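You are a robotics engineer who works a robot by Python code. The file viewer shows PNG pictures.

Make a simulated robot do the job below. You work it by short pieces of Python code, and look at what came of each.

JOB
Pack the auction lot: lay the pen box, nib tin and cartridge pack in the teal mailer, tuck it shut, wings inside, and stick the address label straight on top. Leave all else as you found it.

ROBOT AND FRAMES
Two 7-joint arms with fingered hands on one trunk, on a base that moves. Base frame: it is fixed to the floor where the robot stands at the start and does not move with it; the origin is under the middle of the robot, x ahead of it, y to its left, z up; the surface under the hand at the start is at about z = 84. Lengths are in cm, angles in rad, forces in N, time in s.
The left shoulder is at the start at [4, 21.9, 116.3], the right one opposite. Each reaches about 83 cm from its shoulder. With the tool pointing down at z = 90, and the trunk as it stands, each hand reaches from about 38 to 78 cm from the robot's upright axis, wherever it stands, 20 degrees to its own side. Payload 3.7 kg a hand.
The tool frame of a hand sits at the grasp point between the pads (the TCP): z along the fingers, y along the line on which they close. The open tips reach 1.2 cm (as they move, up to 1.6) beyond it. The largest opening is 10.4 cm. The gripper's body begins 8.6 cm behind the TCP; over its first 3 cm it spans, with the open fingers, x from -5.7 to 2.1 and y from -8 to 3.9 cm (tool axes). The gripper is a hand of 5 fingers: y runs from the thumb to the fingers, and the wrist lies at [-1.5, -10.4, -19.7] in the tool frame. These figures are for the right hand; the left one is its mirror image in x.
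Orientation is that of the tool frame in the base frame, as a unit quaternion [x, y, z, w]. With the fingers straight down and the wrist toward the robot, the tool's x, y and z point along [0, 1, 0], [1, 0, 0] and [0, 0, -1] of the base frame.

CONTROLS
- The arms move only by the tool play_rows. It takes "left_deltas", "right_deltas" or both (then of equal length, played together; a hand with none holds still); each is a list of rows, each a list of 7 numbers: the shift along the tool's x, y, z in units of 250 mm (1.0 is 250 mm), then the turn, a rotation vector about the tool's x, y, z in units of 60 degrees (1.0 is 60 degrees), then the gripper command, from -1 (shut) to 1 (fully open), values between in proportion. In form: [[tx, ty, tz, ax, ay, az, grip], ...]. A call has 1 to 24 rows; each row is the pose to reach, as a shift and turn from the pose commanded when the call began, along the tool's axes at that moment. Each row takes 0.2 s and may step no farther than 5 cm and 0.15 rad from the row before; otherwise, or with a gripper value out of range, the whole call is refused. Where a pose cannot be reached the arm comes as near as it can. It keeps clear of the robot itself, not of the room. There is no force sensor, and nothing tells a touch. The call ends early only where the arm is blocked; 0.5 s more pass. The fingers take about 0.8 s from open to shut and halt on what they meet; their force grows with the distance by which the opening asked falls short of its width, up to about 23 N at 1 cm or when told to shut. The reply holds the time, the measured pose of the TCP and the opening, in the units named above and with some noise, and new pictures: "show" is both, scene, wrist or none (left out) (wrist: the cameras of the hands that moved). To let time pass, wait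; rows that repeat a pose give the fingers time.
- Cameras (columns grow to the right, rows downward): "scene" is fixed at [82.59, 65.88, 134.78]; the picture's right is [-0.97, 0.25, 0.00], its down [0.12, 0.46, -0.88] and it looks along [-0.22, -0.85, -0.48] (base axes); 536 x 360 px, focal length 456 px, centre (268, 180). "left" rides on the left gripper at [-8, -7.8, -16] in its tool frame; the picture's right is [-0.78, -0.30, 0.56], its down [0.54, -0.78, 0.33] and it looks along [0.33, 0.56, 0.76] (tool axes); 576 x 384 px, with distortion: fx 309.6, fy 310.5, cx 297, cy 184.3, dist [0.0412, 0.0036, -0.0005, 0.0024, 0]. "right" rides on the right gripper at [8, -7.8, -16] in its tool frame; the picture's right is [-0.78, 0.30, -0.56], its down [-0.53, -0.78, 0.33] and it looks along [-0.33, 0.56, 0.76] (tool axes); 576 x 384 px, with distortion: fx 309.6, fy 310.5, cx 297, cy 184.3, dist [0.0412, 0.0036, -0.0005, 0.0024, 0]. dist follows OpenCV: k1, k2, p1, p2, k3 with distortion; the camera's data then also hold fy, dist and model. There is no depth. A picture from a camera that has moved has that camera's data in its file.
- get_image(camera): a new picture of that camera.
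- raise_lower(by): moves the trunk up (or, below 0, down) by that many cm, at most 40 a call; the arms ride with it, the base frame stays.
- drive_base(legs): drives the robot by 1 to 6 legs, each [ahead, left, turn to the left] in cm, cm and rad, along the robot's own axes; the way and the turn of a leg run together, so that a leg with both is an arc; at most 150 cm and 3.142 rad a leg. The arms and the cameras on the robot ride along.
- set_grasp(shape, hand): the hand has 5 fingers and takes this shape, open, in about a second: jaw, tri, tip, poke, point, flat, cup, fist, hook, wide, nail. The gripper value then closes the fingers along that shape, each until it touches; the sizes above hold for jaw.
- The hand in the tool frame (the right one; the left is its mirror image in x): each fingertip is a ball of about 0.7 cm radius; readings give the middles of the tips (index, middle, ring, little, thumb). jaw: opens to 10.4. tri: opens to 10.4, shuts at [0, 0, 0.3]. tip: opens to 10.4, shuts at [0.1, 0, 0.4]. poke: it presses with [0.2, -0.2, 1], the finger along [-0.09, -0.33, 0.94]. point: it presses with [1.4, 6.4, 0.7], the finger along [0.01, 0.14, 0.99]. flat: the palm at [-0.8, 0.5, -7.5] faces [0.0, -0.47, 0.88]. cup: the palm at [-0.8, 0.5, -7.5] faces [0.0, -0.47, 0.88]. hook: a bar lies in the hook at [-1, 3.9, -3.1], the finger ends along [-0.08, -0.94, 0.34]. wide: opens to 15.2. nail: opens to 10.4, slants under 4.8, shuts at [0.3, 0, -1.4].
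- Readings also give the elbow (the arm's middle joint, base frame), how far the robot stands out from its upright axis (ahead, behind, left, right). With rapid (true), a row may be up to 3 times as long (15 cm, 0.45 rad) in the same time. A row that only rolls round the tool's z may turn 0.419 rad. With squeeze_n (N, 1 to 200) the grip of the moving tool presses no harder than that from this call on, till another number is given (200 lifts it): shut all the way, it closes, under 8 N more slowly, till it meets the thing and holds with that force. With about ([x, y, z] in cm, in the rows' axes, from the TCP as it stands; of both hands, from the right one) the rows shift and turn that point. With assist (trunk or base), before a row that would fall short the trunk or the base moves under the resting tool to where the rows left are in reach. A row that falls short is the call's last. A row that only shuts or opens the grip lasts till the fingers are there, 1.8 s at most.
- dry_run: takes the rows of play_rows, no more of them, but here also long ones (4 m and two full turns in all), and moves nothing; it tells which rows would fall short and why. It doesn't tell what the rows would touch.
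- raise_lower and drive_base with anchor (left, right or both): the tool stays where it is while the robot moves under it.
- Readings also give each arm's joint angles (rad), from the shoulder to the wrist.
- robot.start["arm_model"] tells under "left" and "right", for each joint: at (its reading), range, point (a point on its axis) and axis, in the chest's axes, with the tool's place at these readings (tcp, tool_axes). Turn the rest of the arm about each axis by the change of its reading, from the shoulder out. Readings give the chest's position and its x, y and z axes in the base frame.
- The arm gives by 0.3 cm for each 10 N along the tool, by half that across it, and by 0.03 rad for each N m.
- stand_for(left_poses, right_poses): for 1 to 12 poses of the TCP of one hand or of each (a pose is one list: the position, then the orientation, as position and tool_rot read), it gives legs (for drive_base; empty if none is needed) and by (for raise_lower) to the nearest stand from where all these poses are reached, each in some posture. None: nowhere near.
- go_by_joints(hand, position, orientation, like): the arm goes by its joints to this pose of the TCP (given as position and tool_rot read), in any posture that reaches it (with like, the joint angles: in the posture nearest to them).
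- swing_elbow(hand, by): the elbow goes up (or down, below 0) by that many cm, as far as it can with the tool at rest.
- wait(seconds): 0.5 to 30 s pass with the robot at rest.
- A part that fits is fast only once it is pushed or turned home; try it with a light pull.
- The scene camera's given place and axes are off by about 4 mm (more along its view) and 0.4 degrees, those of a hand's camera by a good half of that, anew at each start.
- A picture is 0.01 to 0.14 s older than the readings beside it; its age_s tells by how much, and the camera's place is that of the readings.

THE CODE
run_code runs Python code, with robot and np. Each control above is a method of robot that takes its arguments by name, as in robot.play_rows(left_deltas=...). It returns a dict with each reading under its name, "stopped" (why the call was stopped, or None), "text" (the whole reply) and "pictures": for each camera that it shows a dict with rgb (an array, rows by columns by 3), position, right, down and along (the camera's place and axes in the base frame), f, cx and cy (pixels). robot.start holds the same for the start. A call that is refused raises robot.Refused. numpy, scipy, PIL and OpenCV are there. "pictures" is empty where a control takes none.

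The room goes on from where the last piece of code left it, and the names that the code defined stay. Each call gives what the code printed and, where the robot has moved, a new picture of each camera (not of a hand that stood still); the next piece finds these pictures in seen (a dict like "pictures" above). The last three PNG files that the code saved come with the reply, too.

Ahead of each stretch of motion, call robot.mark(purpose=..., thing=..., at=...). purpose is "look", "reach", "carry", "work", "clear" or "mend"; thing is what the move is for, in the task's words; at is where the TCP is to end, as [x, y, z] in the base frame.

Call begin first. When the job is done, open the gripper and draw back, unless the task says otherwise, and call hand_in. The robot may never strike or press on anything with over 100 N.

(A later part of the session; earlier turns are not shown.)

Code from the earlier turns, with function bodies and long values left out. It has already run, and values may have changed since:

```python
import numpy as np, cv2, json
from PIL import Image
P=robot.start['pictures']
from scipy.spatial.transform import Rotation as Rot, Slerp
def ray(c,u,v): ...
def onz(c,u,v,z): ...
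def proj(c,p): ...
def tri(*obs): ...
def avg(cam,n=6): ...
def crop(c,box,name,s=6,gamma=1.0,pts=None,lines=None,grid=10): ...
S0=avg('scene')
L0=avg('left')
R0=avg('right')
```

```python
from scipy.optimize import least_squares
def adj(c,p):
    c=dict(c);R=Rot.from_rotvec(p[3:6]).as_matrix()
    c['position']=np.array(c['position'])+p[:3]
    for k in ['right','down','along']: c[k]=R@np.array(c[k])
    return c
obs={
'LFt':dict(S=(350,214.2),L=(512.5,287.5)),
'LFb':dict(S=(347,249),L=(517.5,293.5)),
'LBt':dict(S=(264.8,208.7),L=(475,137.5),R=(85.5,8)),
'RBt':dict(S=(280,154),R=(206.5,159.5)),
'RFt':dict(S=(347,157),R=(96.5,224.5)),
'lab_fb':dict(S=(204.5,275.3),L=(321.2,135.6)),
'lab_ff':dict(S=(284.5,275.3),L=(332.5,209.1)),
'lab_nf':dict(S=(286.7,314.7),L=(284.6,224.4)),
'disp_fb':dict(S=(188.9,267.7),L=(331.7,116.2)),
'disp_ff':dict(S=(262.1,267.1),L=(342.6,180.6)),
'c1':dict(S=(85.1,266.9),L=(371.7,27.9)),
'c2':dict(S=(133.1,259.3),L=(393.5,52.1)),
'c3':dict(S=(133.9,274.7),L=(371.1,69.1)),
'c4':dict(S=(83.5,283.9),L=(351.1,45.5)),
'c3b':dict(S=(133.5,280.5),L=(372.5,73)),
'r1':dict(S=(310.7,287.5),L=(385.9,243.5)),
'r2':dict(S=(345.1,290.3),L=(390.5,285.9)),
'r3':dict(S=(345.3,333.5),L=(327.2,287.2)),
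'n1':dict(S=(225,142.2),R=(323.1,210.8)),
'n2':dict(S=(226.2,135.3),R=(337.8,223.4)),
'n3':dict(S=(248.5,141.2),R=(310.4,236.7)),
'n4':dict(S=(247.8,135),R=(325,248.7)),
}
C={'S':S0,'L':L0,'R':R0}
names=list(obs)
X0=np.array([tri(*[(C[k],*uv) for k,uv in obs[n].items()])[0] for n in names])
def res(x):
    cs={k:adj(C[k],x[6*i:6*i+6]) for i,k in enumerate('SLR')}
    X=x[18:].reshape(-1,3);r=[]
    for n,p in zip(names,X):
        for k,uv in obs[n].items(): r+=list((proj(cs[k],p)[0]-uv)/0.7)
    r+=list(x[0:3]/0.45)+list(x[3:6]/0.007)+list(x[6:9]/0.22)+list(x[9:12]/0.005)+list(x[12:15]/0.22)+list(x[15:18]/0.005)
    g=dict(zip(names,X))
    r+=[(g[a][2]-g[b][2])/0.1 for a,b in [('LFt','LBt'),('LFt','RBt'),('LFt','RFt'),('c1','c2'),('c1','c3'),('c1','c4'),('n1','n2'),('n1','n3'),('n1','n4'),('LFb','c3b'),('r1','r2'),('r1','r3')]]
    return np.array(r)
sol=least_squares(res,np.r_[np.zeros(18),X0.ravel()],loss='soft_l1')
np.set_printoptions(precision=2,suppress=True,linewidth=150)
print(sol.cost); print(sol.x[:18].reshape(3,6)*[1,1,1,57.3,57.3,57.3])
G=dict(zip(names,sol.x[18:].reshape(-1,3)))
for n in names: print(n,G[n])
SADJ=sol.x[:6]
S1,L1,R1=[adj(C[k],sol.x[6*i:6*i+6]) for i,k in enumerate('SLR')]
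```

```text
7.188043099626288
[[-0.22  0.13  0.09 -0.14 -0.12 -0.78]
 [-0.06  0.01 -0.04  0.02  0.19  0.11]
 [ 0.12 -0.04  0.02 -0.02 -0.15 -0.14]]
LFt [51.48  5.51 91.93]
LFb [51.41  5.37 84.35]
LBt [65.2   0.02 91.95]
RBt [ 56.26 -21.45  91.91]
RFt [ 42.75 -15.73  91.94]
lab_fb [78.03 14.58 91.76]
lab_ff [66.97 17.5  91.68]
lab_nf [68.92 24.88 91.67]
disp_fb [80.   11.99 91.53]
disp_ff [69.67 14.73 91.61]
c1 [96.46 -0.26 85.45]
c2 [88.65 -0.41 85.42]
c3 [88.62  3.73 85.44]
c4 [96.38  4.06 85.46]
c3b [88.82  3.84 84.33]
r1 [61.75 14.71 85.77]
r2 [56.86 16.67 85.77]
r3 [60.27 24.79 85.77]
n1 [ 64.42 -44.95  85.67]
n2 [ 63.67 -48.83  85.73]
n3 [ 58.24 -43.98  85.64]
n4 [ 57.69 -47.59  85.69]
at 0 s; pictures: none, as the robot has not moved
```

```python
ZT=84.2
BY=np.radians(-22.4);BC=np.array([53.92,-7.91,0])
def setbox(c,yaw):
    global BY,BC,BR
    BY=yaw;BC=np.array([c[0],c[1],0.]);BR=Rot.from_rotvec([0,0,BY]).as_matrix()
setbox(BC,BY)
def tob(p): return (np.array(p)-BC)@BR
def frb(p): return np.array(p,float)@BR.T+BC
def onplane(c,u,v,p0,n):
    o,d=ray(c,u,v); return o+d*((np.array(p0)-o)@n)/(d@n)
for n in ['LFt','LBt','RBt','RFt']: print(n,tob(G[n]))
for lean in [0,5,10,15]:
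    a=np.radians(lean); n=BR@np.array([np.cos(a),0,-np.sin(a)]); p0=frb([7.2,0,91.9])
    print('lean',lean)
    for nm,c,uv in [('Lcorner',L1,(468.5,37)),('Rcorner',R1,(247.7,92)),('Ltuckroot',L1,(477.5,31.5)),('Rtuckroot',R1,(245,87.5)),('Lwingroot',L1,(470,44.5)),('Rwingroot',R1,(245,97)),('Lwingtip',L1,(389.9,95.1)),('Rwingtip',R1,(272,155)),('Lw2',L1,(407.5,125)),('Rw2',R1,(250.5,173)),('Lcrease0',L1,(489.5,133)),('Lcrease1',L1,(470.5,44)),('Rcrease0',R1,(202,150)),('Rtucktop',R1,(248,0)),('Rtuckcorner',R1,(270,45))]:
        print('  ',nm,tob(onplane(c,*uv,p0,n)))
print('pen top',[onz(R1,*uv,86.7) for uv in [(246.5,221.5),(264.5,245),(316.5,190),(299,174)]])
print('pen bot',[onz(R1,*uv,ZT) for uv in [(240.7,226),(258.5,247.8)]])
print(onz(S1,213,159,ZT),onz(S1,213,152,86.7),onz(S1,216,145.3,86.7))
crop(S0,(245,50,305,220),'a.png',s=8,gamma=.7)
```

```text
LFt [-7.37 11.48 91.93]
LBt [ 7.41 11.63 91.95]
RBt [  7.33 -11.63  91.91]
RFt [ -7.35 -11.48  91.94]
lean 0
   Lcorner [  7.2   10.51 106.6 ]
   Rcorner [  7.2  -10.49 106.48]
   Ltuckroot [  7.2    9.98 106.76]
   Rtuckroot [  7.2  -10.02 106.56]
   Lwingroot [  7.2   10.5  105.86]
   Rwingroot [  7.2  -10.59 105.73]
   Lwingtip [  7.2   16.65 103.63]
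   Rwingtip [  7.2  -16.71 103.59]
   Lw2 [ 7.2  16.67 98.31]
   Rw2 [  7.2  -16.74  98.32]
   Lcrease0 [ 7.2  10.35 92.53]
   Lcrease1 [  7.2   10.47 105.89]
   Rcrease0 [  7.2  -10.43  92.79]
   Rtucktop [  7.2   -6.05 112.93]
   Rtuckcorner [  7.2   -9.58 112.08]
lean 5
   Lcorner [  8.37  10.48 105.3 ]
   Rcorner [  8.37 -10.11 105.24]
   Ltuckroot [  8.39   9.92 105.45]
   Rtuckroot [  8.37  -9.61 105.31]
   Lwingroot [  8.31  10.48 104.58]
   Rwingroot [  8.3  -10.23 104.52]
   Lwingtip [  8.12  16.96 102.45]
   Rwingtip [  8.13 -16.67 102.47]
   Lw2 [ 7.69 16.84 97.53]
   Rw2 [  7.7  -16.72  97.6 ]
   Lcrease0 [ 7.25 10.35 92.44]
   Lcrease1 [  8.31  10.44 104.61]
   Rcrease0 [  7.27 -10.41  92.67]
   Rtucktop [  8.92  -5.13 111.61]
   Rtuckcorner [  8.85  -8.96 110.76]
lean 10
   Lcorner [  9.37  10.46 104.19]
   Rcorner [  9.36  -9.78 104.17]
   Ltuckroot [  9.39   9.87 104.34]
   Rtuckroot [  9.38  -9.25 104.25]
   Lwingroot [  9.25  10.45 103.5 ]
   Rwingroot [  9.24  -9.92 103.48]
   Lwingtip [  8.89  17.21 101.47]
   Rwingtip [  8.9  -16.64 101.54]
   Lw2 [ 8.08 16.97 96.9 ]
   Rw2 [  8.1  -16.71  97.02]
   Lcrease0 [ 7.28 10.35 92.37]
   Lcrease1 [  9.25  10.42 103.53]
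   Rcrease0 [  7.32 -10.39  92.58]
   Rtucktop [ 10.47  -4.3  110.43]
   Rtuckcorner [ 10.32  -8.42 109.57]
lean 15
   Lcorner [ 10.23  10.44 103.23]
   Rcorner [ 10.24  -9.49 103.24]
   Ltuckroot [ 10.27   9.82 103.37]
   Rtuckroot [ 10.26  -8.94 103.31]
   Lwingroot [ 10.06  10.44 102.56]
   Rwingroot [ 10.06  -9.65 102.58]
   Lwingtip [  9.54  17.43 100.63]
   Rwingtip [  9.57 -16.61 100.74]
   Lw2 [ 8.4  17.08 96.39]
   Rw2 [  8.44 -16.69  96.53]
   Lcrease0 [ 7.31 10.35 92.31]
   Lcrease1 [ 10.06  10.4  102.59]
   Rcrease0 [  7.36 -10.37  92.51]
   Rtucktop [ 11.88  -3.54 109.35]
   Rtuckcorner [ 11.65  -7.92 108.5 ]
pen top [array([ 53.92, -31.74,  86.7 ]), array([ 52.08, -35.96,  86.7 ]), array([ 66.72, -41.65,  86.7 ]), array([ 67.43, -37.13,  86.7 ])]
pen bot [array([ 53.9 , -31.93,  84.2 ]), array([ 52.21, -36.18,  84.2 ])]
[ 68.86 -38.43  84.2 ] [ 68.9  -37.23  86.7 ] [ 67.51 -41.06  86.7 ]
at 0 s; pictures: a.png
```

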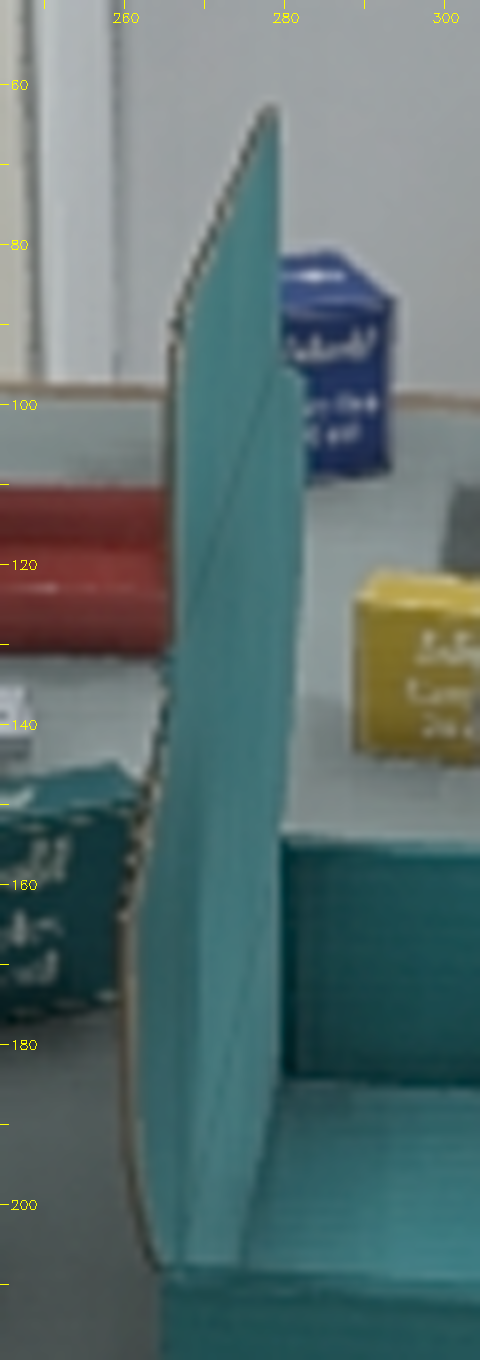

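```python
def show(n,p): print(n,np.array(p),' box:',tob(p))
for n,c,uv in [('front edge',S1,(406,359)),('front edge',S1,(364,105)),('front edge L',L1,(575,384)),('front corner L',L1,(245,332)),('back corner L',L1,(264,76)),('back edge L',L1,(410,0)),('back edge S',S1,(0,358)),('back corner S',S1,(206,96)),('front edge R',R1,(0,265))]:
    show(n,onz(c,*uv,ZT))
for n,uv in [('garnet b1',(199,266.5)),('garnet b2',(232.5,264)),('purple b1',(214,216)),('purple b2',(235,216)),('samples b2',(260,174)),('samples b1',(222,180)),('yellow b1',(289,144)),('blue b',(293,108)),('tray',(218,131)),('visebase',(299,342)),('visebase',(353,346))]:
    show(n,onz(S1,*uv,ZT))
for n,uv in [('samples',(226.5,184.5)),('samples',(240,191.5)),('green',(119,266)),('green',(155,326)),('yellow',(237,330))]:
    show(n+' R',onz(R1,*uv,ZT))
show('pen top',tri((S1,332,237),(L1,304,250))[0])
show('vise jaw',tri((S1,315,290),(L1,346.5,243.5))[0])
show('garnet top',tri((S1,229,217.5),(L1,424,68))[0])
show('samples top',tri((S1,218,152),(R1,260.5,120))[0]);show('samples top',tri((S1,259,145.5),(R1,260,178))[0])
show('green top',tri((S1,349,139),(R1,166,326.5))[0]);show('green top',tri((S1,327,153),(R1,163,238))[0])
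for n in ['lab_fb','lab_ff','lab_nf','disp_fb','disp_ff','c1','c2','c3','c4','n1','n2','n3','n4']: show(n,G[n])
show('lab_nb',onz(S1,197.9,314.9,91.7))
show('base rim',onz(S1,408,335,20));show('base rim',onz(S1,408,335,30));show('base rim',onz(S1,408,335,10))
crop(S0,(380,200,536,360),'a.png',s=6,gamma=.7)
```

```text
front edge [53.47 29.73 84.2 ]  box: [-14.76  34.63  84.2 ]
front edge [ 13.99 -65.86  84.2 ]  box: [-14.83 -68.79  84.2 ]
front edge L [43.66  6.02 84.2 ]  box: [-14.79   8.97  84.2 ]
front corner L [60.53 42.02 84.2 ]  box: [-12.91  48.68  84.2 ]
back corner L [108.71  22.36  84.2 ]  box: [39.12 48.87 84.2 ]
back edge L [97.12 -7.48 84.2 ]  box: [39.78 16.86 84.2 ]
back edge S [106.45  15.18  84.2 ]  box: [39.77 41.36 84.2 ]
back corner S [ 63.25 -89.35  84.2 ]  box: [ 39.66 -71.74  84.2 ]
front edge R [ 36.99 -10.4   84.2 ]  box: [-14.71  -8.75  84.2 ]
garnet b1 [77.87  3.02 84.2 ]  box: [17.98 19.23 84.2 ]
garnet b2 [72.17  3.87 84.2 ]  box: [12.38 17.85 84.2 ]
purple b1 [ 72.84 -12.1   84.2 ]  box: [19.09  3.34 84.2 ]
purple b2 [ 68.72 -10.97  84.2 ]  box: [14.85  2.81 84.2 ]
samples b2 [ 59.35 -27.35  84.2 ]  box: [ 12.43 -15.9   84.2 ]
samples b1 [ 68.6  -26.79  84.2 ]  box: [ 20.77 -11.86  84.2 ]
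yellow b1 [ 47.48 -42.2   84.2 ]  box: [  7.11 -34.16  84.2 ]
blue b [ 37.61 -69.36  84.2 ]  box: [  8.34 -63.02  84.2 ]
tray [ 64.54 -56.46  84.2 ]  box: [ 28.32 -40.84  84.2 ]
visebase [66.47 23.19 84.2 ]  box: [-0.25 33.54 84.2 ]
visebase [59.45 25.83 84.2 ]  box: [-7.75 33.3  84.2 ]
samples R [ 58.91 -26.78  84.2 ]  box: [ 11.81 -15.55  84.2 ]
samples R [ 59.15 -29.31  84.2 ]  box: [ 12.99 -17.8   84.2 ]
green R [ 41.33 -19.98  84.2 ]  box: [ -7.04 -15.96  84.2 ]
green R [ 36.92 -27.39  84.2 ]  box: [ -8.3  -24.49  84.2 ]
yellow R [ 40.17 -37.85  84.2 ]  box: [ -1.31 -32.92  84.2 ]
pen top [61.01 19.68 98.74]  box: [-3.96 28.21 98.74]
vise jaw [62.87 18.64 89.04]  box: [-1.84 27.96 89.04]
garnet top [73.22  0.75 93.63]  box: [14.54 15.36 93.63]
samples top [ 68.89 -25.68  91.46]  box: [ 20.61 -10.72  91.46]
samples top [ 59.11 -29.49  90.77]  box: [ 13.02 -17.97  90.77]
green top [ 36.94 -27.28  90.66]  box: [ -8.32 -24.38  90.66]
green top [ 44.89 -22.08  90.34]  box: [ -2.95 -16.54  90.34]
lab_fb [78.03 14.58 91.76]  box: [13.72 29.98 91.76]
lab_ff [66.97 17.5  91.68]  box: [ 2.38 28.47 91.68]
lab_nf [68.92 24.88 91.67]  box: [ 1.37 36.03 91.67]
disp_fb [80.   11.99 91.53]  box: [16.53 28.33 91.53]
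disp_ff [69.67 14.73 91.61]  box: [ 5.94 26.93 91.61]
c1 [96.46 -0.26 85.45]  box: [36.42 23.29 85.45]
c2 [88.65 -0.41 85.42]  box: [29.26 20.17 85.42]
c3 [88.62  3.73 85.44]  box: [27.64 23.98 85.44]
c4 [96.38  4.06 85.46]  box: [34.69 27.25 85.46]
n1 [ 64.42 -44.95  85.67]  box: [ 23.82 -30.24  85.67]
n2 [ 63.67 -48.83  85.73]  box: [ 24.61 -34.12  85.73]
n3 [ 58.24 -43.98  85.64]  box: [ 17.74 -31.7   85.64]
n4 [ 57.69 -47.59  85.69]  box: [ 18.6  -35.25  85.69]
lab_nb [79.94 21.94 91.7 ]  box: [12.68 37.52 91.7 ]
base rim [ 11.36 -24.53  20.  ]  box: [-33.02 -31.58  20.  ]
base rim [ 17.54 -16.65  30.  ]  box: [-30.31 -21.94  30.  ]
base rim [  5.18 -32.41  10.  ]  box: [-35.73 -41.23  10.  ]
at 0 s; pictures: a.png
```

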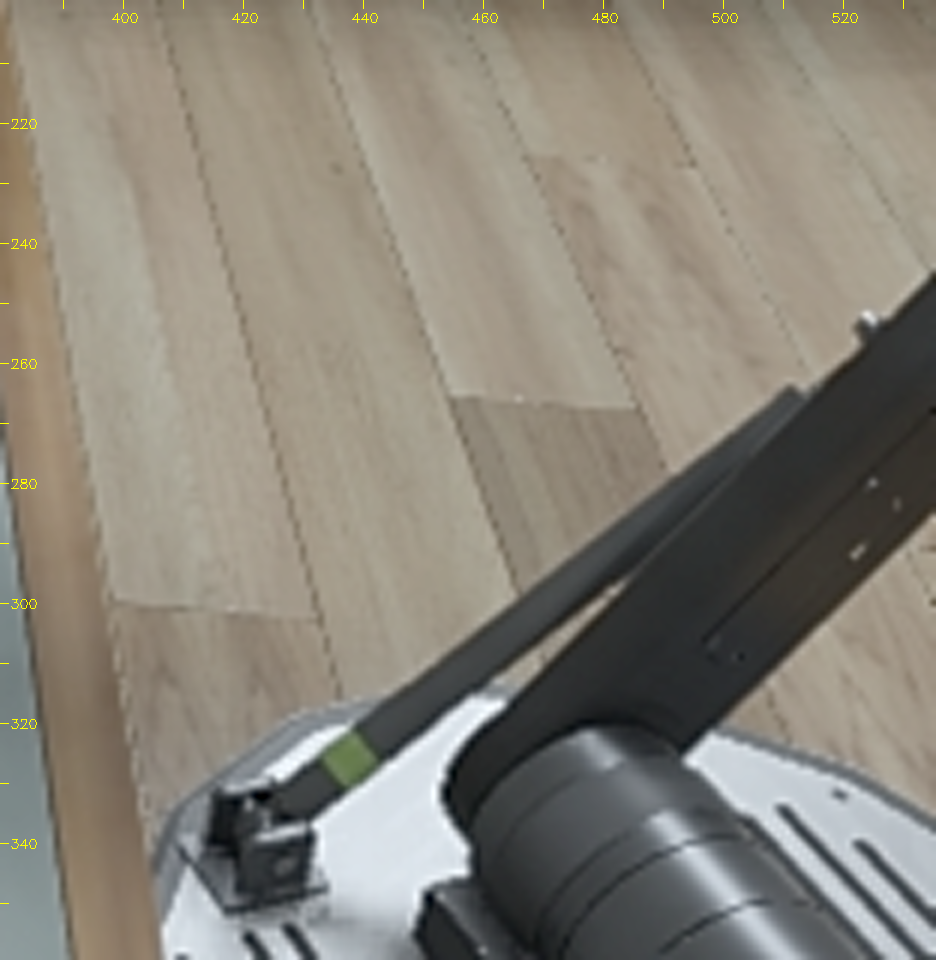

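```python
AM=robot.start['arm_model']
def fk_c(h,q):
    m=AM[h];R=np.eye(3);t=np.zeros(3);pts=[];axs=[]
    for i in range(7):
        p=np.array(m['point'][i]);a=np.array(m['axis'][i]);a=a/np.linalg.norm(a)
        pts.append(R@p+t);axs.append(R@a)
        Ri=Rot.from_rotvec(a*(q[i]-m['at'][i])).as_matrix()
        t=R@(p-Ri@p)+t;R=R@Ri
    return R@np.array(m['tcp'])+t,R@np.array(m['tool_axes']).T,np.array(pts),np.array(axs)
print(np.array(AM['left']['tool_axes']))
for y in [0,6,12]:
    for uv in [(497,108),(502,75),(513,125),(535,143),(535,247),(455,330),(408,342)]:
        print(y,uv,onplane(S1,*uv,[0,y,0],np.array([0,1.,0])))
def Rb(yaw=0,pitch=0,roll=0):
    # tool orientation in base frame from mailer-frame angles (deg): yaw about z, pitch about tool x (+ = fingers point ahead), roll about tool y
    R0=np.array([[0,1,0],[1,0,0],[0,0,-1.]]).T
    return BR@Rot.from_euler('z',yaw,degrees=True).as_matrix()@R0@Rot.from_euler('XY',[-pitch,roll],degrees=True).as_matrix()
def pose(pb,R): return list(frb(pb))+list(Rot.from_matrix(R).as_quat())
print(Rb(0,30,0)[:,2])
for nm,l,r in [('pen',None,[pose([16.9,-24.2,85.6],Rb(91)),pose([2.3,0,86],Rb(0))]),('nib',None,[pose([21.2,-32.8,85.4],Rb(102)),pose([-3,-4,86],Rb(0))]),('cart',[pose([32,23.7,85.4],Rb(-67.6))],None),('cart+place',[pose([32,23.7,85.4],Rb(-67.6)),pose([-3,4,86],Rb(0))],None)]:
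    kw={}
    if l: kw['left_poses']=l
    if r: kw['right_poses']=r
    print(nm,robot.stand_for(**kw)['text'])
crop(S0,(400,0,536,170),'a.png',s=6,gamma=.55)
```

```text
[[-0.  1. -0.]
 [ 1.  0.  0.]
 [ 0. -0. -1.]]
0 (497, 108) [ 21.33   0.   106.44]
0 (502, 75) [ 22.01   0.   112.59]
0 (513, 125) [ 16.71   0.   102.63]
0 (535, 143) [10.23  0.   98.15]
0 (535, 247) [ 1.21  0.   71.02]
0 (455, 330) [17.43  0.   49.09]
0 (408, 342) [30.21  0.   48.68]
6 (497, 108) [ 26.87   6.   109.02]
6 (502, 75) [ 27.49   6.   114.62]
6 (513, 125) [ 22.68   6.   105.56]
6 (535, 143) [ 16.79   6.   101.49]
6 (535, 247) [ 8.59  6.   76.83]
6 (455, 330) [23.33  6.   56.89]
6 (408, 342) [34.95  6.   56.51]
12 (497, 108) [ 32.42  12.   111.61]
12 (502, 75) [ 32.98  12.   116.64]
12 (513, 125) [ 28.65  12.   108.49]
12 (535, 143) [ 23.34  12.   104.83]
12 (535, 247) [15.96 12.   82.63]
12 (455, 330) [29.24 12.   64.69]
12 (408, 342) [39.69 12.   64.35]
[ 0.46 -0.19 -0.87]
pen legs: [[15.0, 0.0, 0.0]]
by: 0.0
nib legs: [[15.0, -15.0, 0.0]]
by: 0.0
cart legs: [[37.5, 0.0, 0.0], [0.0, 0.0, -0.262]]
by: 0.0
cart+place legs: [[30.0, 15.0, 0.0], [0.0, 0.0, -1.047]]
by: 0.0
at 0 s; pictures: scene, a.png
```

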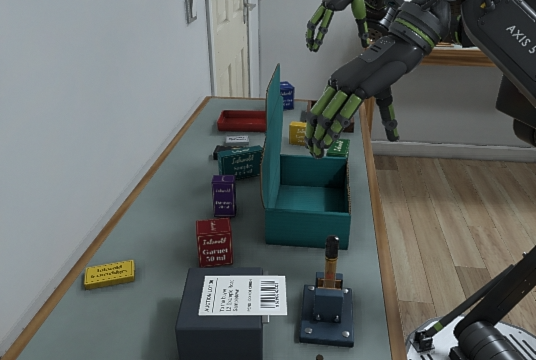

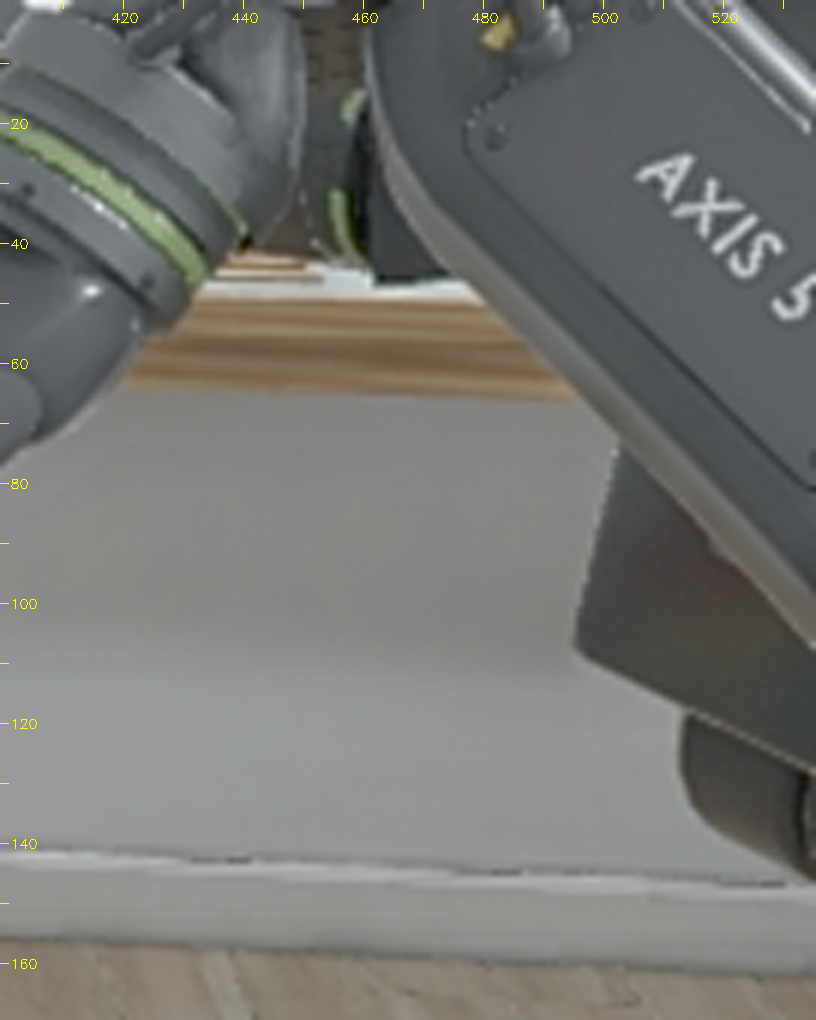

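```python
def ik(h,p,R,q0,chest,w=0.02):
    # chest=(pos,Rmat)
    pc=(np.array(p)-chest[0])@chest[1];Rc=chest[1].T@R
    lo,hi=np.array(AM[h]['range']).T
    def f(q):
        a,B,_,_=fk_c(h,q)
        return np.r_[a-pc,20*Rot.from_matrix(B@Rc.T).as_rotvec(),w*(q-q0)]
    s=least_squares(f,np.clip(q0,lo+.031,hi-.031),bounds=(lo+.03,hi-.03),max_nfev=60)
    return s.x,np.linalg.norm(s.fun[:6])
def chest_at(u,v,hd=0,z=116.15):
    return frb([u,v,z]),BR@Rot.from_euler('z',hd,degrees=True).as_matrix()
Q0={h:np.array(robot.start[h+'_joint angles']) for h in ['left','right']}
def wristdist(h,p,R,chest):
    m=AM[h];Rt=np.array(m['tool_axes']).T
    wl=(np.array(m['point'][5])-m['tcp'])@Rt
    w=(p+R@wl-chest[0])@chest[1]
    return np.linalg.norm(w-np.array(m['point'][1])),w
tests=[('right','pen',[16.9,-24.2,85.6],Rb(91)),('right','penplace',[2.3,0,86],Rb(0)),('right','nibW',[21.2,-32.8,85.4],Rb(102)),('right','nibL',[21.2,-32.8,85.4],Rb(12)),('right','nibplace',[-3,-4,86],Rb(0)),('right','nibplace90',[-3,-4,86],Rb(90)),
('left','cartW',[32,23.7,85.4],Rb(-67.6)),('left','cartL',[32,23.7,85.4],Rb(22.4)),('left','cartplace',[-3,4,86],Rb(0)),('left','cartplace90',[-3,4,86],Rb(-90))]
for st in [(-40,0,0),(-36,0,0),(-33,0,0),(-36,3,-10)]:
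    ch=chest_at(*st);print(st)
    for h,n,p,R in tests:
        q,e=ik(h,frb(p),R,Q0[h],ch);d,w=wristdist(h,frb(p),R,ch)
        print('  ',n,round(e,2),round(d,1),w,q)
```

```text
(-40, 0, 0)
   pen 5.46 57.4 [ 58.58 -34.62 -10.82] [ 1.33  0.31 -2.54  0.06 -2.83 -1.63 -1.96]
   penplace 0.0 36.3 [ 31.86  -1.5  -10.42] [ 1.26  0.35 -1.62  2.01 -2.54  1.61 -1.48]
   nibW 6.78 65.5 [ 64.84 -42.7  -11.02] [ 1.34  0.43 -2.54  0.06 -2.83 -1.6  -2.21]
   nibL 0.0 51.0 [ 51.3  -36.44 -11.02] [ 1.02  0.85 -1.02  1.3  -2.04  0.94 -2.97]
   nibplace 0.0 30.0 [ 26.56  -5.5  -10.42] [ 1.2   0.47 -1.63  2.25 -2.61  1.72 -1.42]
   nibplace90 2.05 37.1 [ 38.5  -14.44 -10.42] [ 2.02  0.39 -2.54  2.07 -1.78  0.06 -2.97]
   cartW 4.45 67.7 [ 69.41  33.93 -11.03] [ 1.37  0.23 -1.22  0.13  1.88 -1.12 -1.46]
   cartL 0.0 59.1 [ 61.77  21.11 -11.03] [ 1.24  0.26 -1.09  0.65  0.61 -1.07  0.83]
   cartplace 0.0 30.0 [ 26.55   5.5  -10.43] [ 0.87  0.44 -1.31  2.25  0.34 -1.86  1.43]
   cartplace90 0.0 37.1 [ 38.5   14.45 -10.43] [ 0.82  0.62 -1.01  1.97  1.33 -1.26 -0.47]
(-36, 0, 0)
   pen 11.4 53.6 [ 54.58 -34.62 -10.82] [ 1.87  0.83 -2.54  1.79 -2.28  0.03 -2.97]
   penplace 0.0 33.3 [ 27.86  -1.5  -10.42] [ 1.28  0.33 -1.68  2.13 -2.54  1.69 -1.36]
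   nibW 6.13 61.8 [ 60.84 -42.7  -11.02] [ 1.33  0.45 -2.54  0.06 -2.83 -1.69 -2.21]
   nibL 0.0 47.3 [ 47.3  -36.44 -11.02] [ 0.86  0.94 -0.88  1.51 -2.12  1.   -2.9 ]
   nibplace 0.0 27.0 [ 22.56  -5.5  -10.42] [ 1.22  0.44 -1.71  2.36 -2.62  1.81 -1.29]
   nibplace90 0.7 33.3 [ 34.5  -14.44 -10.42] [ 2.03  0.41 -2.54  2.15 -1.79  0.07 -2.97]
   cartW 1.8 63.8 [ 65.41  33.93 -11.03] [ 1.36  0.24 -1.15  0.13  1.83 -1.22 -1.46]
   cartL 0.0 55.2 [ 57.77  21.11 -11.03] [ 1.14  0.42 -1.07  1.02  0.56 -1.22  0.96]
   cartplace 0.0 27.1 [ 22.55   5.5  -10.43] [ 0.84  0.42 -1.37  2.36  0.3  -1.96  1.5 ]
   cartplace90 0.0 33.4 [ 34.5   14.45 -10.43] [ 0.82  0.69 -1.08  2.12  1.29 -1.21 -0.36]
(-33, 0, 0)
   pen 10.95 50.7 [ 51.58 -34.62 -10.82] [ 1.89  0.87 -2.54  1.89 -2.28  0.1  -2.97]
   penplace 0.0 31.1 [ 24.86  -1.5  -10.42] [ 1.26  0.31 -1.7   2.21 -2.56  1.77 -1.29]
   nibW 6.23 59.0 [ 57.84 -42.7  -11.02] [ 1.31  0.47 -2.54  0.06 -2.83 -1.76 -2.21]
   nibL 0.0 44.5 [ 44.3  -36.44 -11.02] [ 0.8   1.03 -0.87  1.64 -2.13  0.98 -2.82]
   nibplace 0.0 25.0 [ 19.56  -5.5  -10.42] [ 1.14  0.4  -1.71  2.43 -2.67  1.93 -1.26]
   nibplace90 0.0 30.6 [ 31.5  -14.44 -10.42] [ 1.95  0.52 -2.43  2.23 -1.84  0.21 -2.97]
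   cartW 0.0 60.9 [ 62.41  33.93 -11.03] [ 1.27  0.29 -0.68  0.31  1.36 -1.34 -1.37]
   cartL 0.0 52.2 [ 54.77  21.11 -11.03] [ 1.07  0.5  -1.05  1.22  0.53 -1.3   1.03]
   cartplace 0.0 25.1 [ 19.55   5.5  -10.43] [ 1.03  0.41 -1.61  2.43  0.4  -1.98  1.77]
   cartplace90 0.0 30.6 [ 31.5   14.45 -10.43] [ 0.82  0.73 -1.13  2.23  1.24 -1.18 -0.27]
(-36, 3, -10)
   pen 6.06 57.9 [ 60.28 -27.57 -10.82] [ 1.34  0.2  -2.54  0.06 -2.83 -1.64 -2.  ]
   penplace 0.0 34.7 [ 28.21   0.41 -10.42] [ 1.26  0.27 -1.66  2.07 -2.56  1.6  -1.51]
   nibW 7.8 66.3 [ 67.85 -34.45 -11.02] [ 1.35  0.31 -2.54  0.06 -2.83 -1.61 -2.25]
   nibL 0.0 51.7 [ 53.43 -30.63 -11.02] [ 1.37  0.77 -1.6   1.26 -1.76  0.72 -2.97]
   nibplace 0.0 28.5 [ 23.69  -4.45 -10.42] [ 1.29  0.4  -1.75  2.31 -2.59  1.66 -1.39]
   nibplace90 2.25 36.5 [ 37.   -11.19 -10.42] [ 2.03  0.27 -2.54  2.1  -1.82  0.   -2.97]
   cartW 0.0 59.8 [ 59.04  41.82 -11.03] [ 1.14  0.49 -0.59  0.55  1.33 -1.35 -1.22]
   cartL 0.0 51.6 [ 53.75  27.86 -11.03] [ 1.04  0.65 -1.    1.27  0.54 -1.33  1.09]
   cartplace 0.0 26.1 [ 21.78   6.38 -10.43] [ 1.1   0.47 -1.62  2.4   0.48 -1.98  1.92]
   cartplace90 0.0 30.5 [ 31.99  17.26 -10.43] [ 0.82  0.83 -1.12  2.23  1.2  -1.11 -0.16]
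at 0 s; pictures: none, as the robot has not moved
```

```python
LAST=robot.start
def meas(h,r=None):
    r=r or LAST
    return np.array(r[h+'_position'],float),Rot.from_quat(r[h+'_tool_rot']).as_matrix()
CMD={h:[*meas(h),1.0] for h in ['left','right']}
def row(h,p,R,g,base=None):
    p0,R0,_=base or CMD[h]
    return [float(x) for x in np.r_[(p-p0)@R0/25,Rot.from_matrix(R0.T@R).as_rotvec()/(np.pi/3),np.clip(g,-1,1)]]
def gw(w): return 2*w/10.4-1
R00=np.array([[0,1,0],[1,0,0],[0,0,-1.]]).T
def Rr(yaw=0,pitch=0,roll=0): return BR.T@Rb(yaw,pitch,roll)
for x in [40,36,33,30]:
    for z in [86]:
        print(x,robot.dry_run(left_deltas=[row('left',np.array([x,0,z+12.]),Rr(0),0),row('left',np.array([x,0,z+0.]),Rr(0),0)])['text'])
print(robot.dry_run(right_deltas=[row('right',np.array([50,-24,105.]),Rr(90),0),row('right',np.array([50,-24,86.]),Rr(90),0)])['text'])
```

```text
40 every row is in reach
left fingertips at the last pose, as now bent (base frame): [[45.7, -0.6, 85.8], [45.8, 1.1, 85.7], [45.9, 2.8, 86.1], [45.6, 4.3, 88.0], [34.0, 0.0, 85.9]]
36 every row is in reach
left fingertips at the last pose, as now bent (base frame): [[41.7, -0.6, 85.8], [41.8, 1.1, 85.7], [41.9, 2.8, 86.1], [41.6, 4.3, 88.0], [30.0, 0.0, 85.9]]
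33 every row is in reach
left fingertips at the last pose, as now bent (base frame): [[38.7, -0.6, 85.8], [38.8, 1.1, 85.7], [38.9, 2.8, 86.1], [38.6, 4.3, 88.0], [27.0, 0.0, 85.9]]
30 every row is in reach
left fingertips at the last pose, as now bent (base frame): [[35.7, -0.6, 85.8], [35.8, 1.1, 85.7], [35.9, 2.8, 86.1], [35.6, 4.3, 88.0], [24.0, 0.0, 85.9]]
right hand would fall short: row 1, 2 (row 1: joint 7 at its end (1 is at the shoulder); short by 6.9 cm and 0.908 rad; another posture of the arm reaches the last pose; with assist the robot looks for a place from which the rows are in reach)
right fingertips at the last pose, as now bent (base frame): [[49.3, -18.2, 85.9], [51.0, -18.1, 85.8], [52.7, -18.1, 86.2], [54.2, -18.3, 88.1], [49.9, -29.9, 86.0]]
at 0 s; pictures: scene
```

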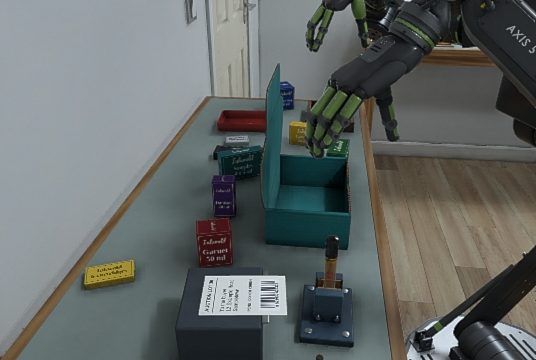

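```python
def upd(r,sync=False):
    global LAST
    LAST=r
    if sync:
        for h in CMD: CMD[h][0],CMD[h][1]=meas(h,r)
    return r
def st(r=None):
    r=r or LAST
    print('t',r['time'],'stopped',r['stopped'])
    for h in ['left','right']:
        if h+'_position' in r:
            p,R=meas(h,r)
            print(h,'box',tob(p),'err',(p-CMD[h][0])@BR,'ang',round(np.degrees(Rot.from_matrix(R@CMD[h][1].T).magnitude()),1),'w',r[h+'_grip_width'],'elbow',tob(r[h+'_elbow']),'q',np.array(r[h+'_joint angles']))
    print('base',tob(list(r['robot x, y, heading'][:2])+[0]),round(np.degrees(r['robot x, y, heading'][2]-BY),1),'chest z',r['chest position'][2])
def leg_to(u,v,hd):
    x,y,t=LAST['robot x, y, heading'];g=frb([u,v,0]);th=BY+np.radians(hd)-t
    d=Rot.from_rotvec([0,0,-t-th/2]).apply([g[0]-x,g[1]-y,0])
    k=1 if abs(th)<1e-4 else (th/2)/np.sin(th/2)
    return [float(d[0]*k),float(d[1]*k),float(th)]
lg=leg_to(-33.3,0,0);print(lg)
robot.mark(purpose='reach',thing='pen box',at=list(map(float,frb([8.5,-27,113]))))
r=upd(robot.drive_base(legs=[lg]),True);print(r['text']);st()
```

```text
[21.924864276474775, 9.01032611743886, -0.3899537524467298]
time: 2.5
left_position: [81.02, -5.1, 109.89]
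left_tool_rot: [0.834, 0.552, -0.001, -0.001]
left_grip_width: 10.34
left_shape: jaw
left_fingertips: [[-0.61, 5.84, 0.34], [1.08, 5.9, 0.39], [2.79, 6.01, -0.03], [4.34, 5.73, -1.86], [0.01, -5.94, 0.18]]
left_joint angles: [1.428, 0.503, -0.908, 1.644, 0.901, -1.782, 0.834]
left_elbow: [67.56, 24.86, 113.55]
right_position: [51.43, -36.69, 113.19]
right_tool_rot: [0.835, 0.551, 0.001, -0.001]
right_grip_width: 10.37
right_shape: jaw
right_fingertips: [[0.57, 5.76, 0.28], [-1.05, 5.93, 0.39], [-2.81, 5.95, 0.0], [-4.24, 5.68, -1.89], [-0.02, -5.92, 0.22]]
right_joint angles: [1.365, 1.033, -0.646, 2.154, -1.834, 1.904, -2.258]
right_elbow: [23.77, -48.53, 114.33]
trunk travel left (down, up): [-40.0, 7.1]
robot x, y, heading: [23.35, 4.36, -0.407]
stands out: [64.2, 34.3, 43.5, 56.4]
chest position: [23.72, 4.17, 116.27]
chest axes: [[0.92, -0.3919, -0.0026], [0.3919, 0.92, 0.0007], [0.0021, -0.0017, 1.0]]
t 2.5 stopped None
left box [ 23.98  12.92 109.89] err [0. 0. 0.] ang 0.0 w 10.34 elbow [  0.12  35.5  113.55] q [ 1.43  0.5  -0.91  1.64  0.9  -1.78  0.83]
right box [  8.67 -27.56 113.19] err [0. 0. 0.] ang 0.0 w 10.37 elbow [-12.4  -49.04 114.33] q [ 1.36  1.03 -0.65  2.15 -1.83  1.9  -2.26]
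base [-32.94  -0.31   0.  ] -0.9 chest z 116.27
at 2 s; pictures: scene, right, left
```

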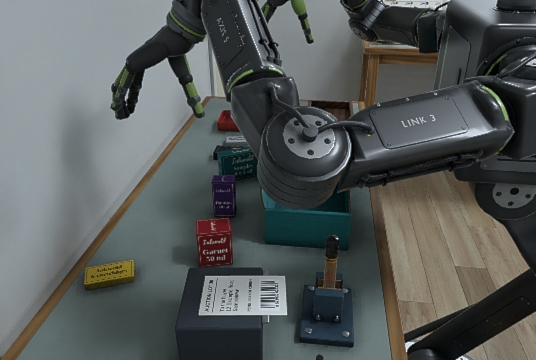

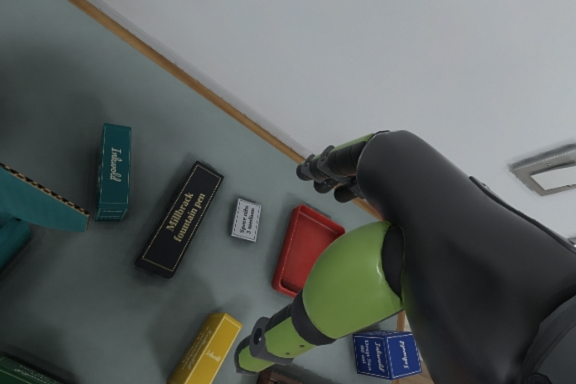

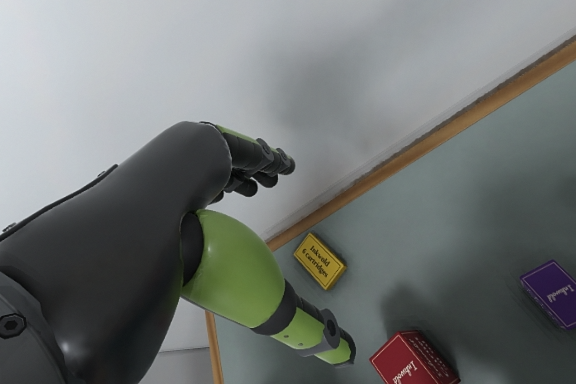

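```python
R2=avg('right');L2=avg('left')
crop(R2,(80,110,350,384),'a.png',s=5,gamma=.7,pts=[G[k] for k in ['n1','n2','n3','n4']])
crop(L2,(270,210,480,384),'b.png',s=6,gamma=.7,pts=[G[k] for k in ['c1','c2','c3','c4']])
```

```text
at 2 s; pictures: a.png, b.png
```

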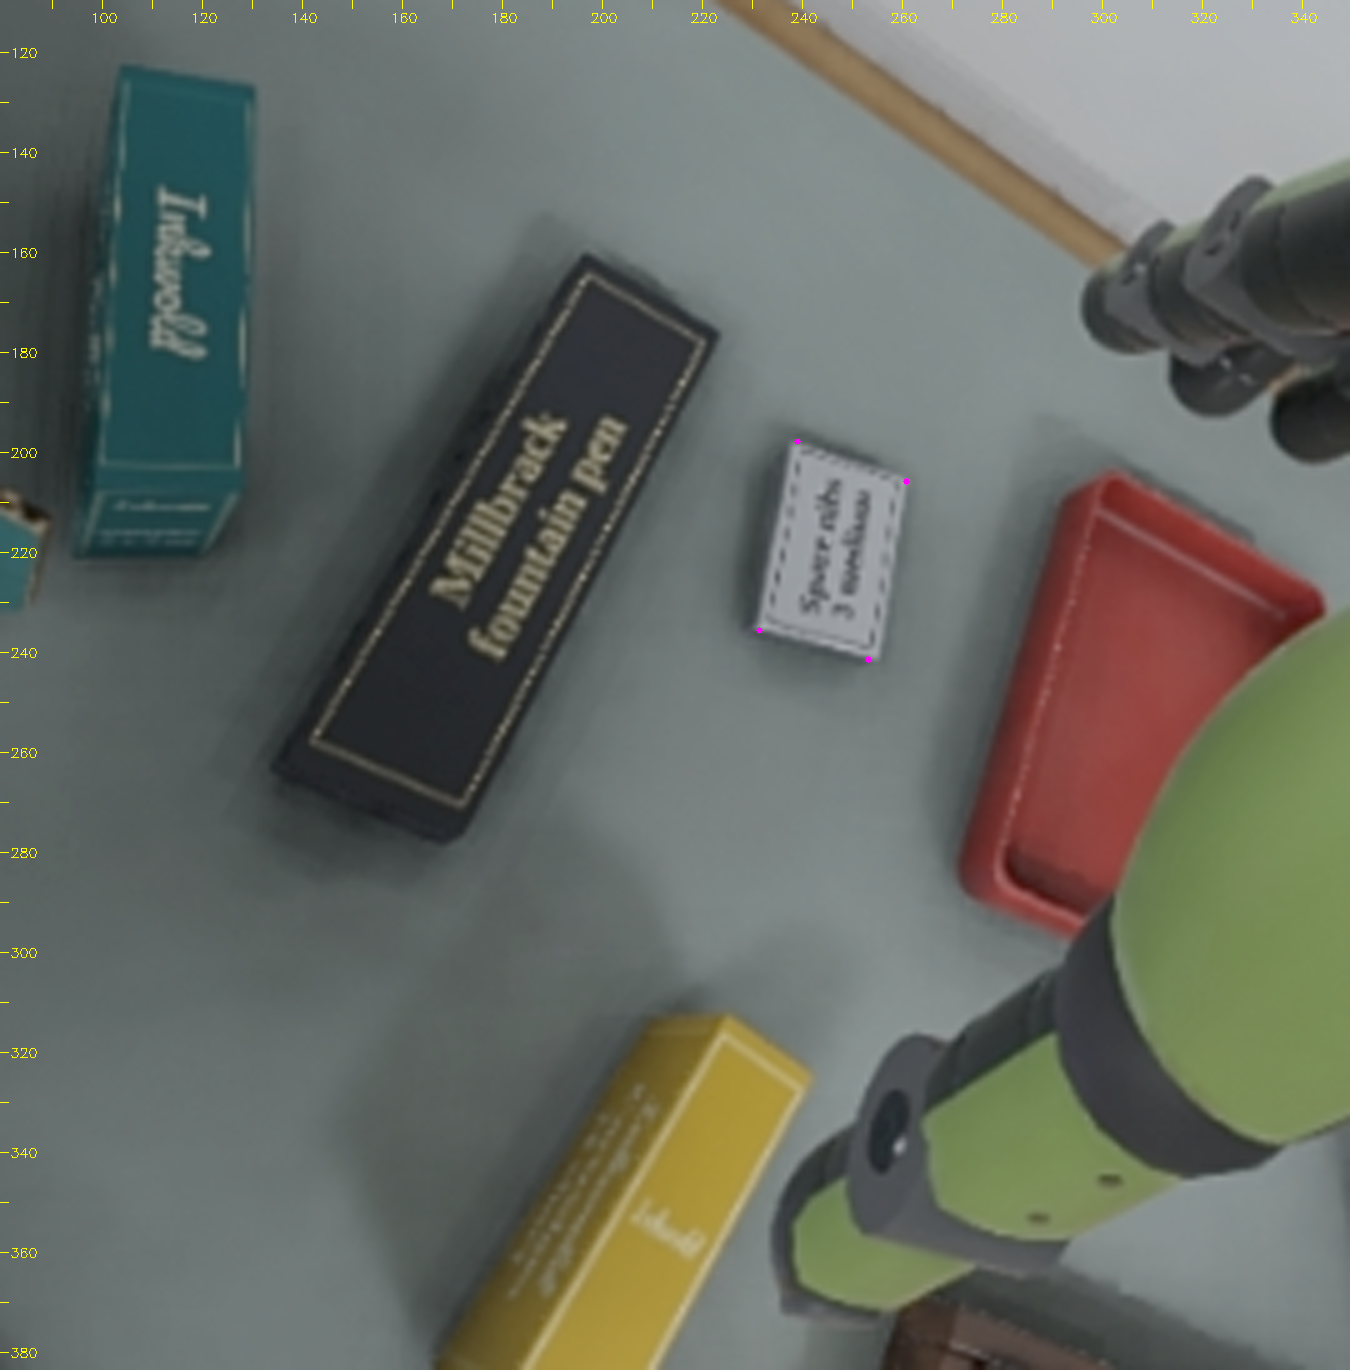

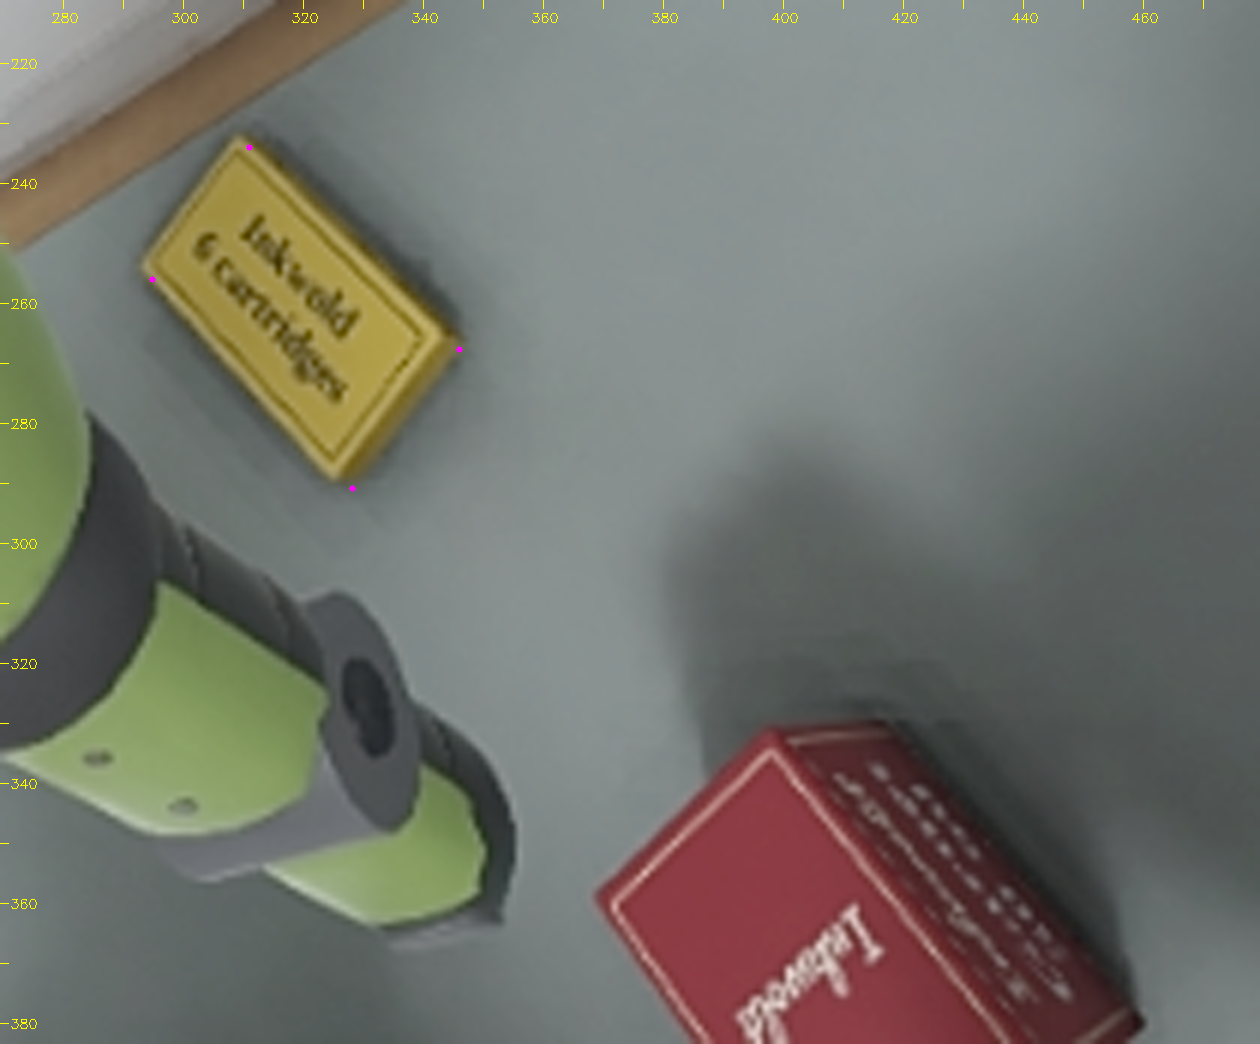

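```python
V={'S':('S',S0),'L':('L',L0),'R':('R',R0),'R2':('R',R2),'L2':('L',L2)}
def add(n,**k): obs.setdefault(n,{}).update(k)
add('pg1',R2=(141.7,257.7),R=(249.7,222.5));add('pg2',R2=(172.3,270.3),R=(265.8,241.4));add('pg3',R2=(220.5,177.9),R=(315.4,190.3))
add('pb1',R2=(133.7,263.1),R=(240.7,226));add('pb2',R2=(168.1,278.1),R=(258.5,247.8))
add('n1',R2=(238.1,197.5));add('n2',R2=(261.1,205.7));add('n3',R2=(230.7,235.5));add('n4',R2=(254.9,241.5))
add('c1',L2=(309.5,231.8));add('c2',L2=(343.3,265.3));add('c3',L2=(325.2,289.7));add('c4',L2=(292.7,253.8))
add('s1',R2=(103.9,122.7),R=(260.5,120));add('s2',R2=(130.7,126.7),R=(274.5,128));add('s3',R2=(128.5,203.5),R=(260,178),S=(259,145.5))
SAMEZ=[('LFt','LBt'),('LFt','RBt'),('LFt','RFt'),('c1','c2'),('c1','c3'),('c1','c4'),('n1','n2'),('n1','n3'),('n1','n4'),('LFb','c3b'),('r1','r2'),('r1','r3'),('pg1','pg2'),('pg1','pg3'),('pb1','pb2'),('pb1','LFb'),('s1','s2'),('s1','s3')]
def adjc(c,p):
    M=np.array([c['right'],c['down'],c['along']]).T
    return adj(c,np.r_[M@p[:3],M@p[3:6]])
OFF={k:np.zeros(6) for k in 'SLR'}
def bundle():
    global G,OFF
    names=[n for n in obs if len(obs[n])>1]
    X0=np.array([tri(*[(V[k][1],*uv) for k,uv in obs[n].items()])[0] for n in names])
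    def res(x):
        off={k:x[6*i:6*i+6] for i,k in enumerate('SLR')}
        X=x[18:].reshape(-1,3);g=dict(zip(names,X));r=[]
        for k,(t,c) in V.items():
            ns=[n for n in names if k in obs[n]]
            if ns: r+=list(((proj(adjc(c,off[t]),[g[n] for n in ns])-np.array([obs[n][k] for n in ns]))/0.7).ravel())
        r+=list(x[0:3]/[.4,.4,.8])+list(x[3:6]/0.007)+list(x[6:9]/0.22)+list(x[9:12]/0.005)+list(x[12:15]/0.22)+list(x[15:18]/0.005)
        r+=[(g[a][2]-g[b][2])/0.1 for a,b in SAMEZ]
        return np.array(r)
    s=least_squares(res,np.r_[np.zeros(18),X0.ravel()],loss='soft_l1')
    OFF={k:s.x[6*i:6*i+6] for i,k in enumerate('SLR')};G=dict(zip(names,s.x[18:].reshape(-1,3)))
    print('cost',s.cost,len(s.fun)-len(s.x));print(s.x[:18].reshape(3,6)*[1,1,1,57.3,57.3,57.3])
bundle()
def cal(c,t): return adjc(c,OFF[t])
def cam(n,k=5): return cal(avg(n,k),n[0].upper())
for n in G: print(n,tob(G[n]))
R2c=cal(R2,'R')
zp=G['pg1'][2]
print('pen',[tob(onz(R2c,*uv,zp)) for uv in [(197.5,164.5),(196.7,160.1),(223.5,176.1)]])
print('yellow',tob(onz(R2c,210.5,312.9,ZT)),[tob(onz(R2c,*uv,91)) for uv in [(224.9,312.3),(242.3,324.7)]])
print('tray',[tob(onz(R2c,*uv,86.7)) for uv in [(300,204),(277,289)]],[tob(onz(R2c,*uv,ZT)) for uv in [(292,209),(271.5,285)]])
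print('samples',[tob(onz(R2c,*uv,ZT)) for uv in [(94,221),(120,221)]])
```

```text
cost 14.086000660317051 68
[[ 0.26  0.01 -0.4   0.09  0.43  0.51]
 [ 0.06  0.01  0.07 -0.18 -0.03 -0.27]
 [ 0.12 -0.05  0.    0.02  0.36  0.18]]
LFt [-7.18 11.47 91.78]
LFb [-7.18 11.32 84.22]
LBt [ 7.68 11.67 91.8 ]
RBt [  7.6  -11.72  91.75]
RFt [ -7.2  -11.56  91.79]
lab_fb [13.93 30.12 91.66]
lab_ff [ 2.55 28.55 91.55]
lab_nf [ 1.51 36.14 91.54]
disp_fb [16.76 28.48 91.43]
disp_ff [ 6.13 27.03 91.5 ]
c1 [36.75 23.46 85.4 ]
c2 [29.58 20.36 85.37]
c3 [27.87 24.23 85.41]
c4 [35.01 27.46 85.4 ]
c3b [28.1  24.33 84.22]
r1 [-1.2  23.95 85.6 ]
r2 [-6.48 23.88 85.59]
r3 [-6.46 32.72 85.6 ]
n1 [ 24.29 -30.54  85.39]
n2 [ 25.14 -34.59  85.44]
n3 [ 18.14 -32.03  85.36]
n4 [ 19.11 -35.85  85.4 ]
pg1 [  9.85 -22.68  86.19]
pg2 [ 10.   -26.68  86.2 ]
pg3 [ 25.18 -26.48  86.19]
pb1 [  9.28 -22.35  84.23]
pb2 [  9.33 -27.    84.23]
s1 [ 20.88 -10.72  90.57]
s2 [ 22.3  -13.1   90.57]
s3 [ 13.57 -18.07  90.57]
pen [array([ 25.09, -22.48,  86.19]), array([ 25.67, -22.05,  86.19]), array([ 25.75, -26.72,  86.19])]
yellow [  7.53 -34.34  84.2 ] [array([  7.22, -33.75,  91.  ]), array([  6.76, -36.45,  91.  ])]
tray [array([ 28.84, -40.81,  86.7 ]), array([ 13.74, -41.7 ,  86.7 ])] [array([ 28.6 , -40.83,  84.2 ]), array([ 14.65, -41.83,  84.2 ])]
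samples [array([ 11.85, -15.75,  84.2 ]), array([ 13.19, -18.16,  84.2 ])]
at 2 s; pictures: none, as the robot has not moved
```

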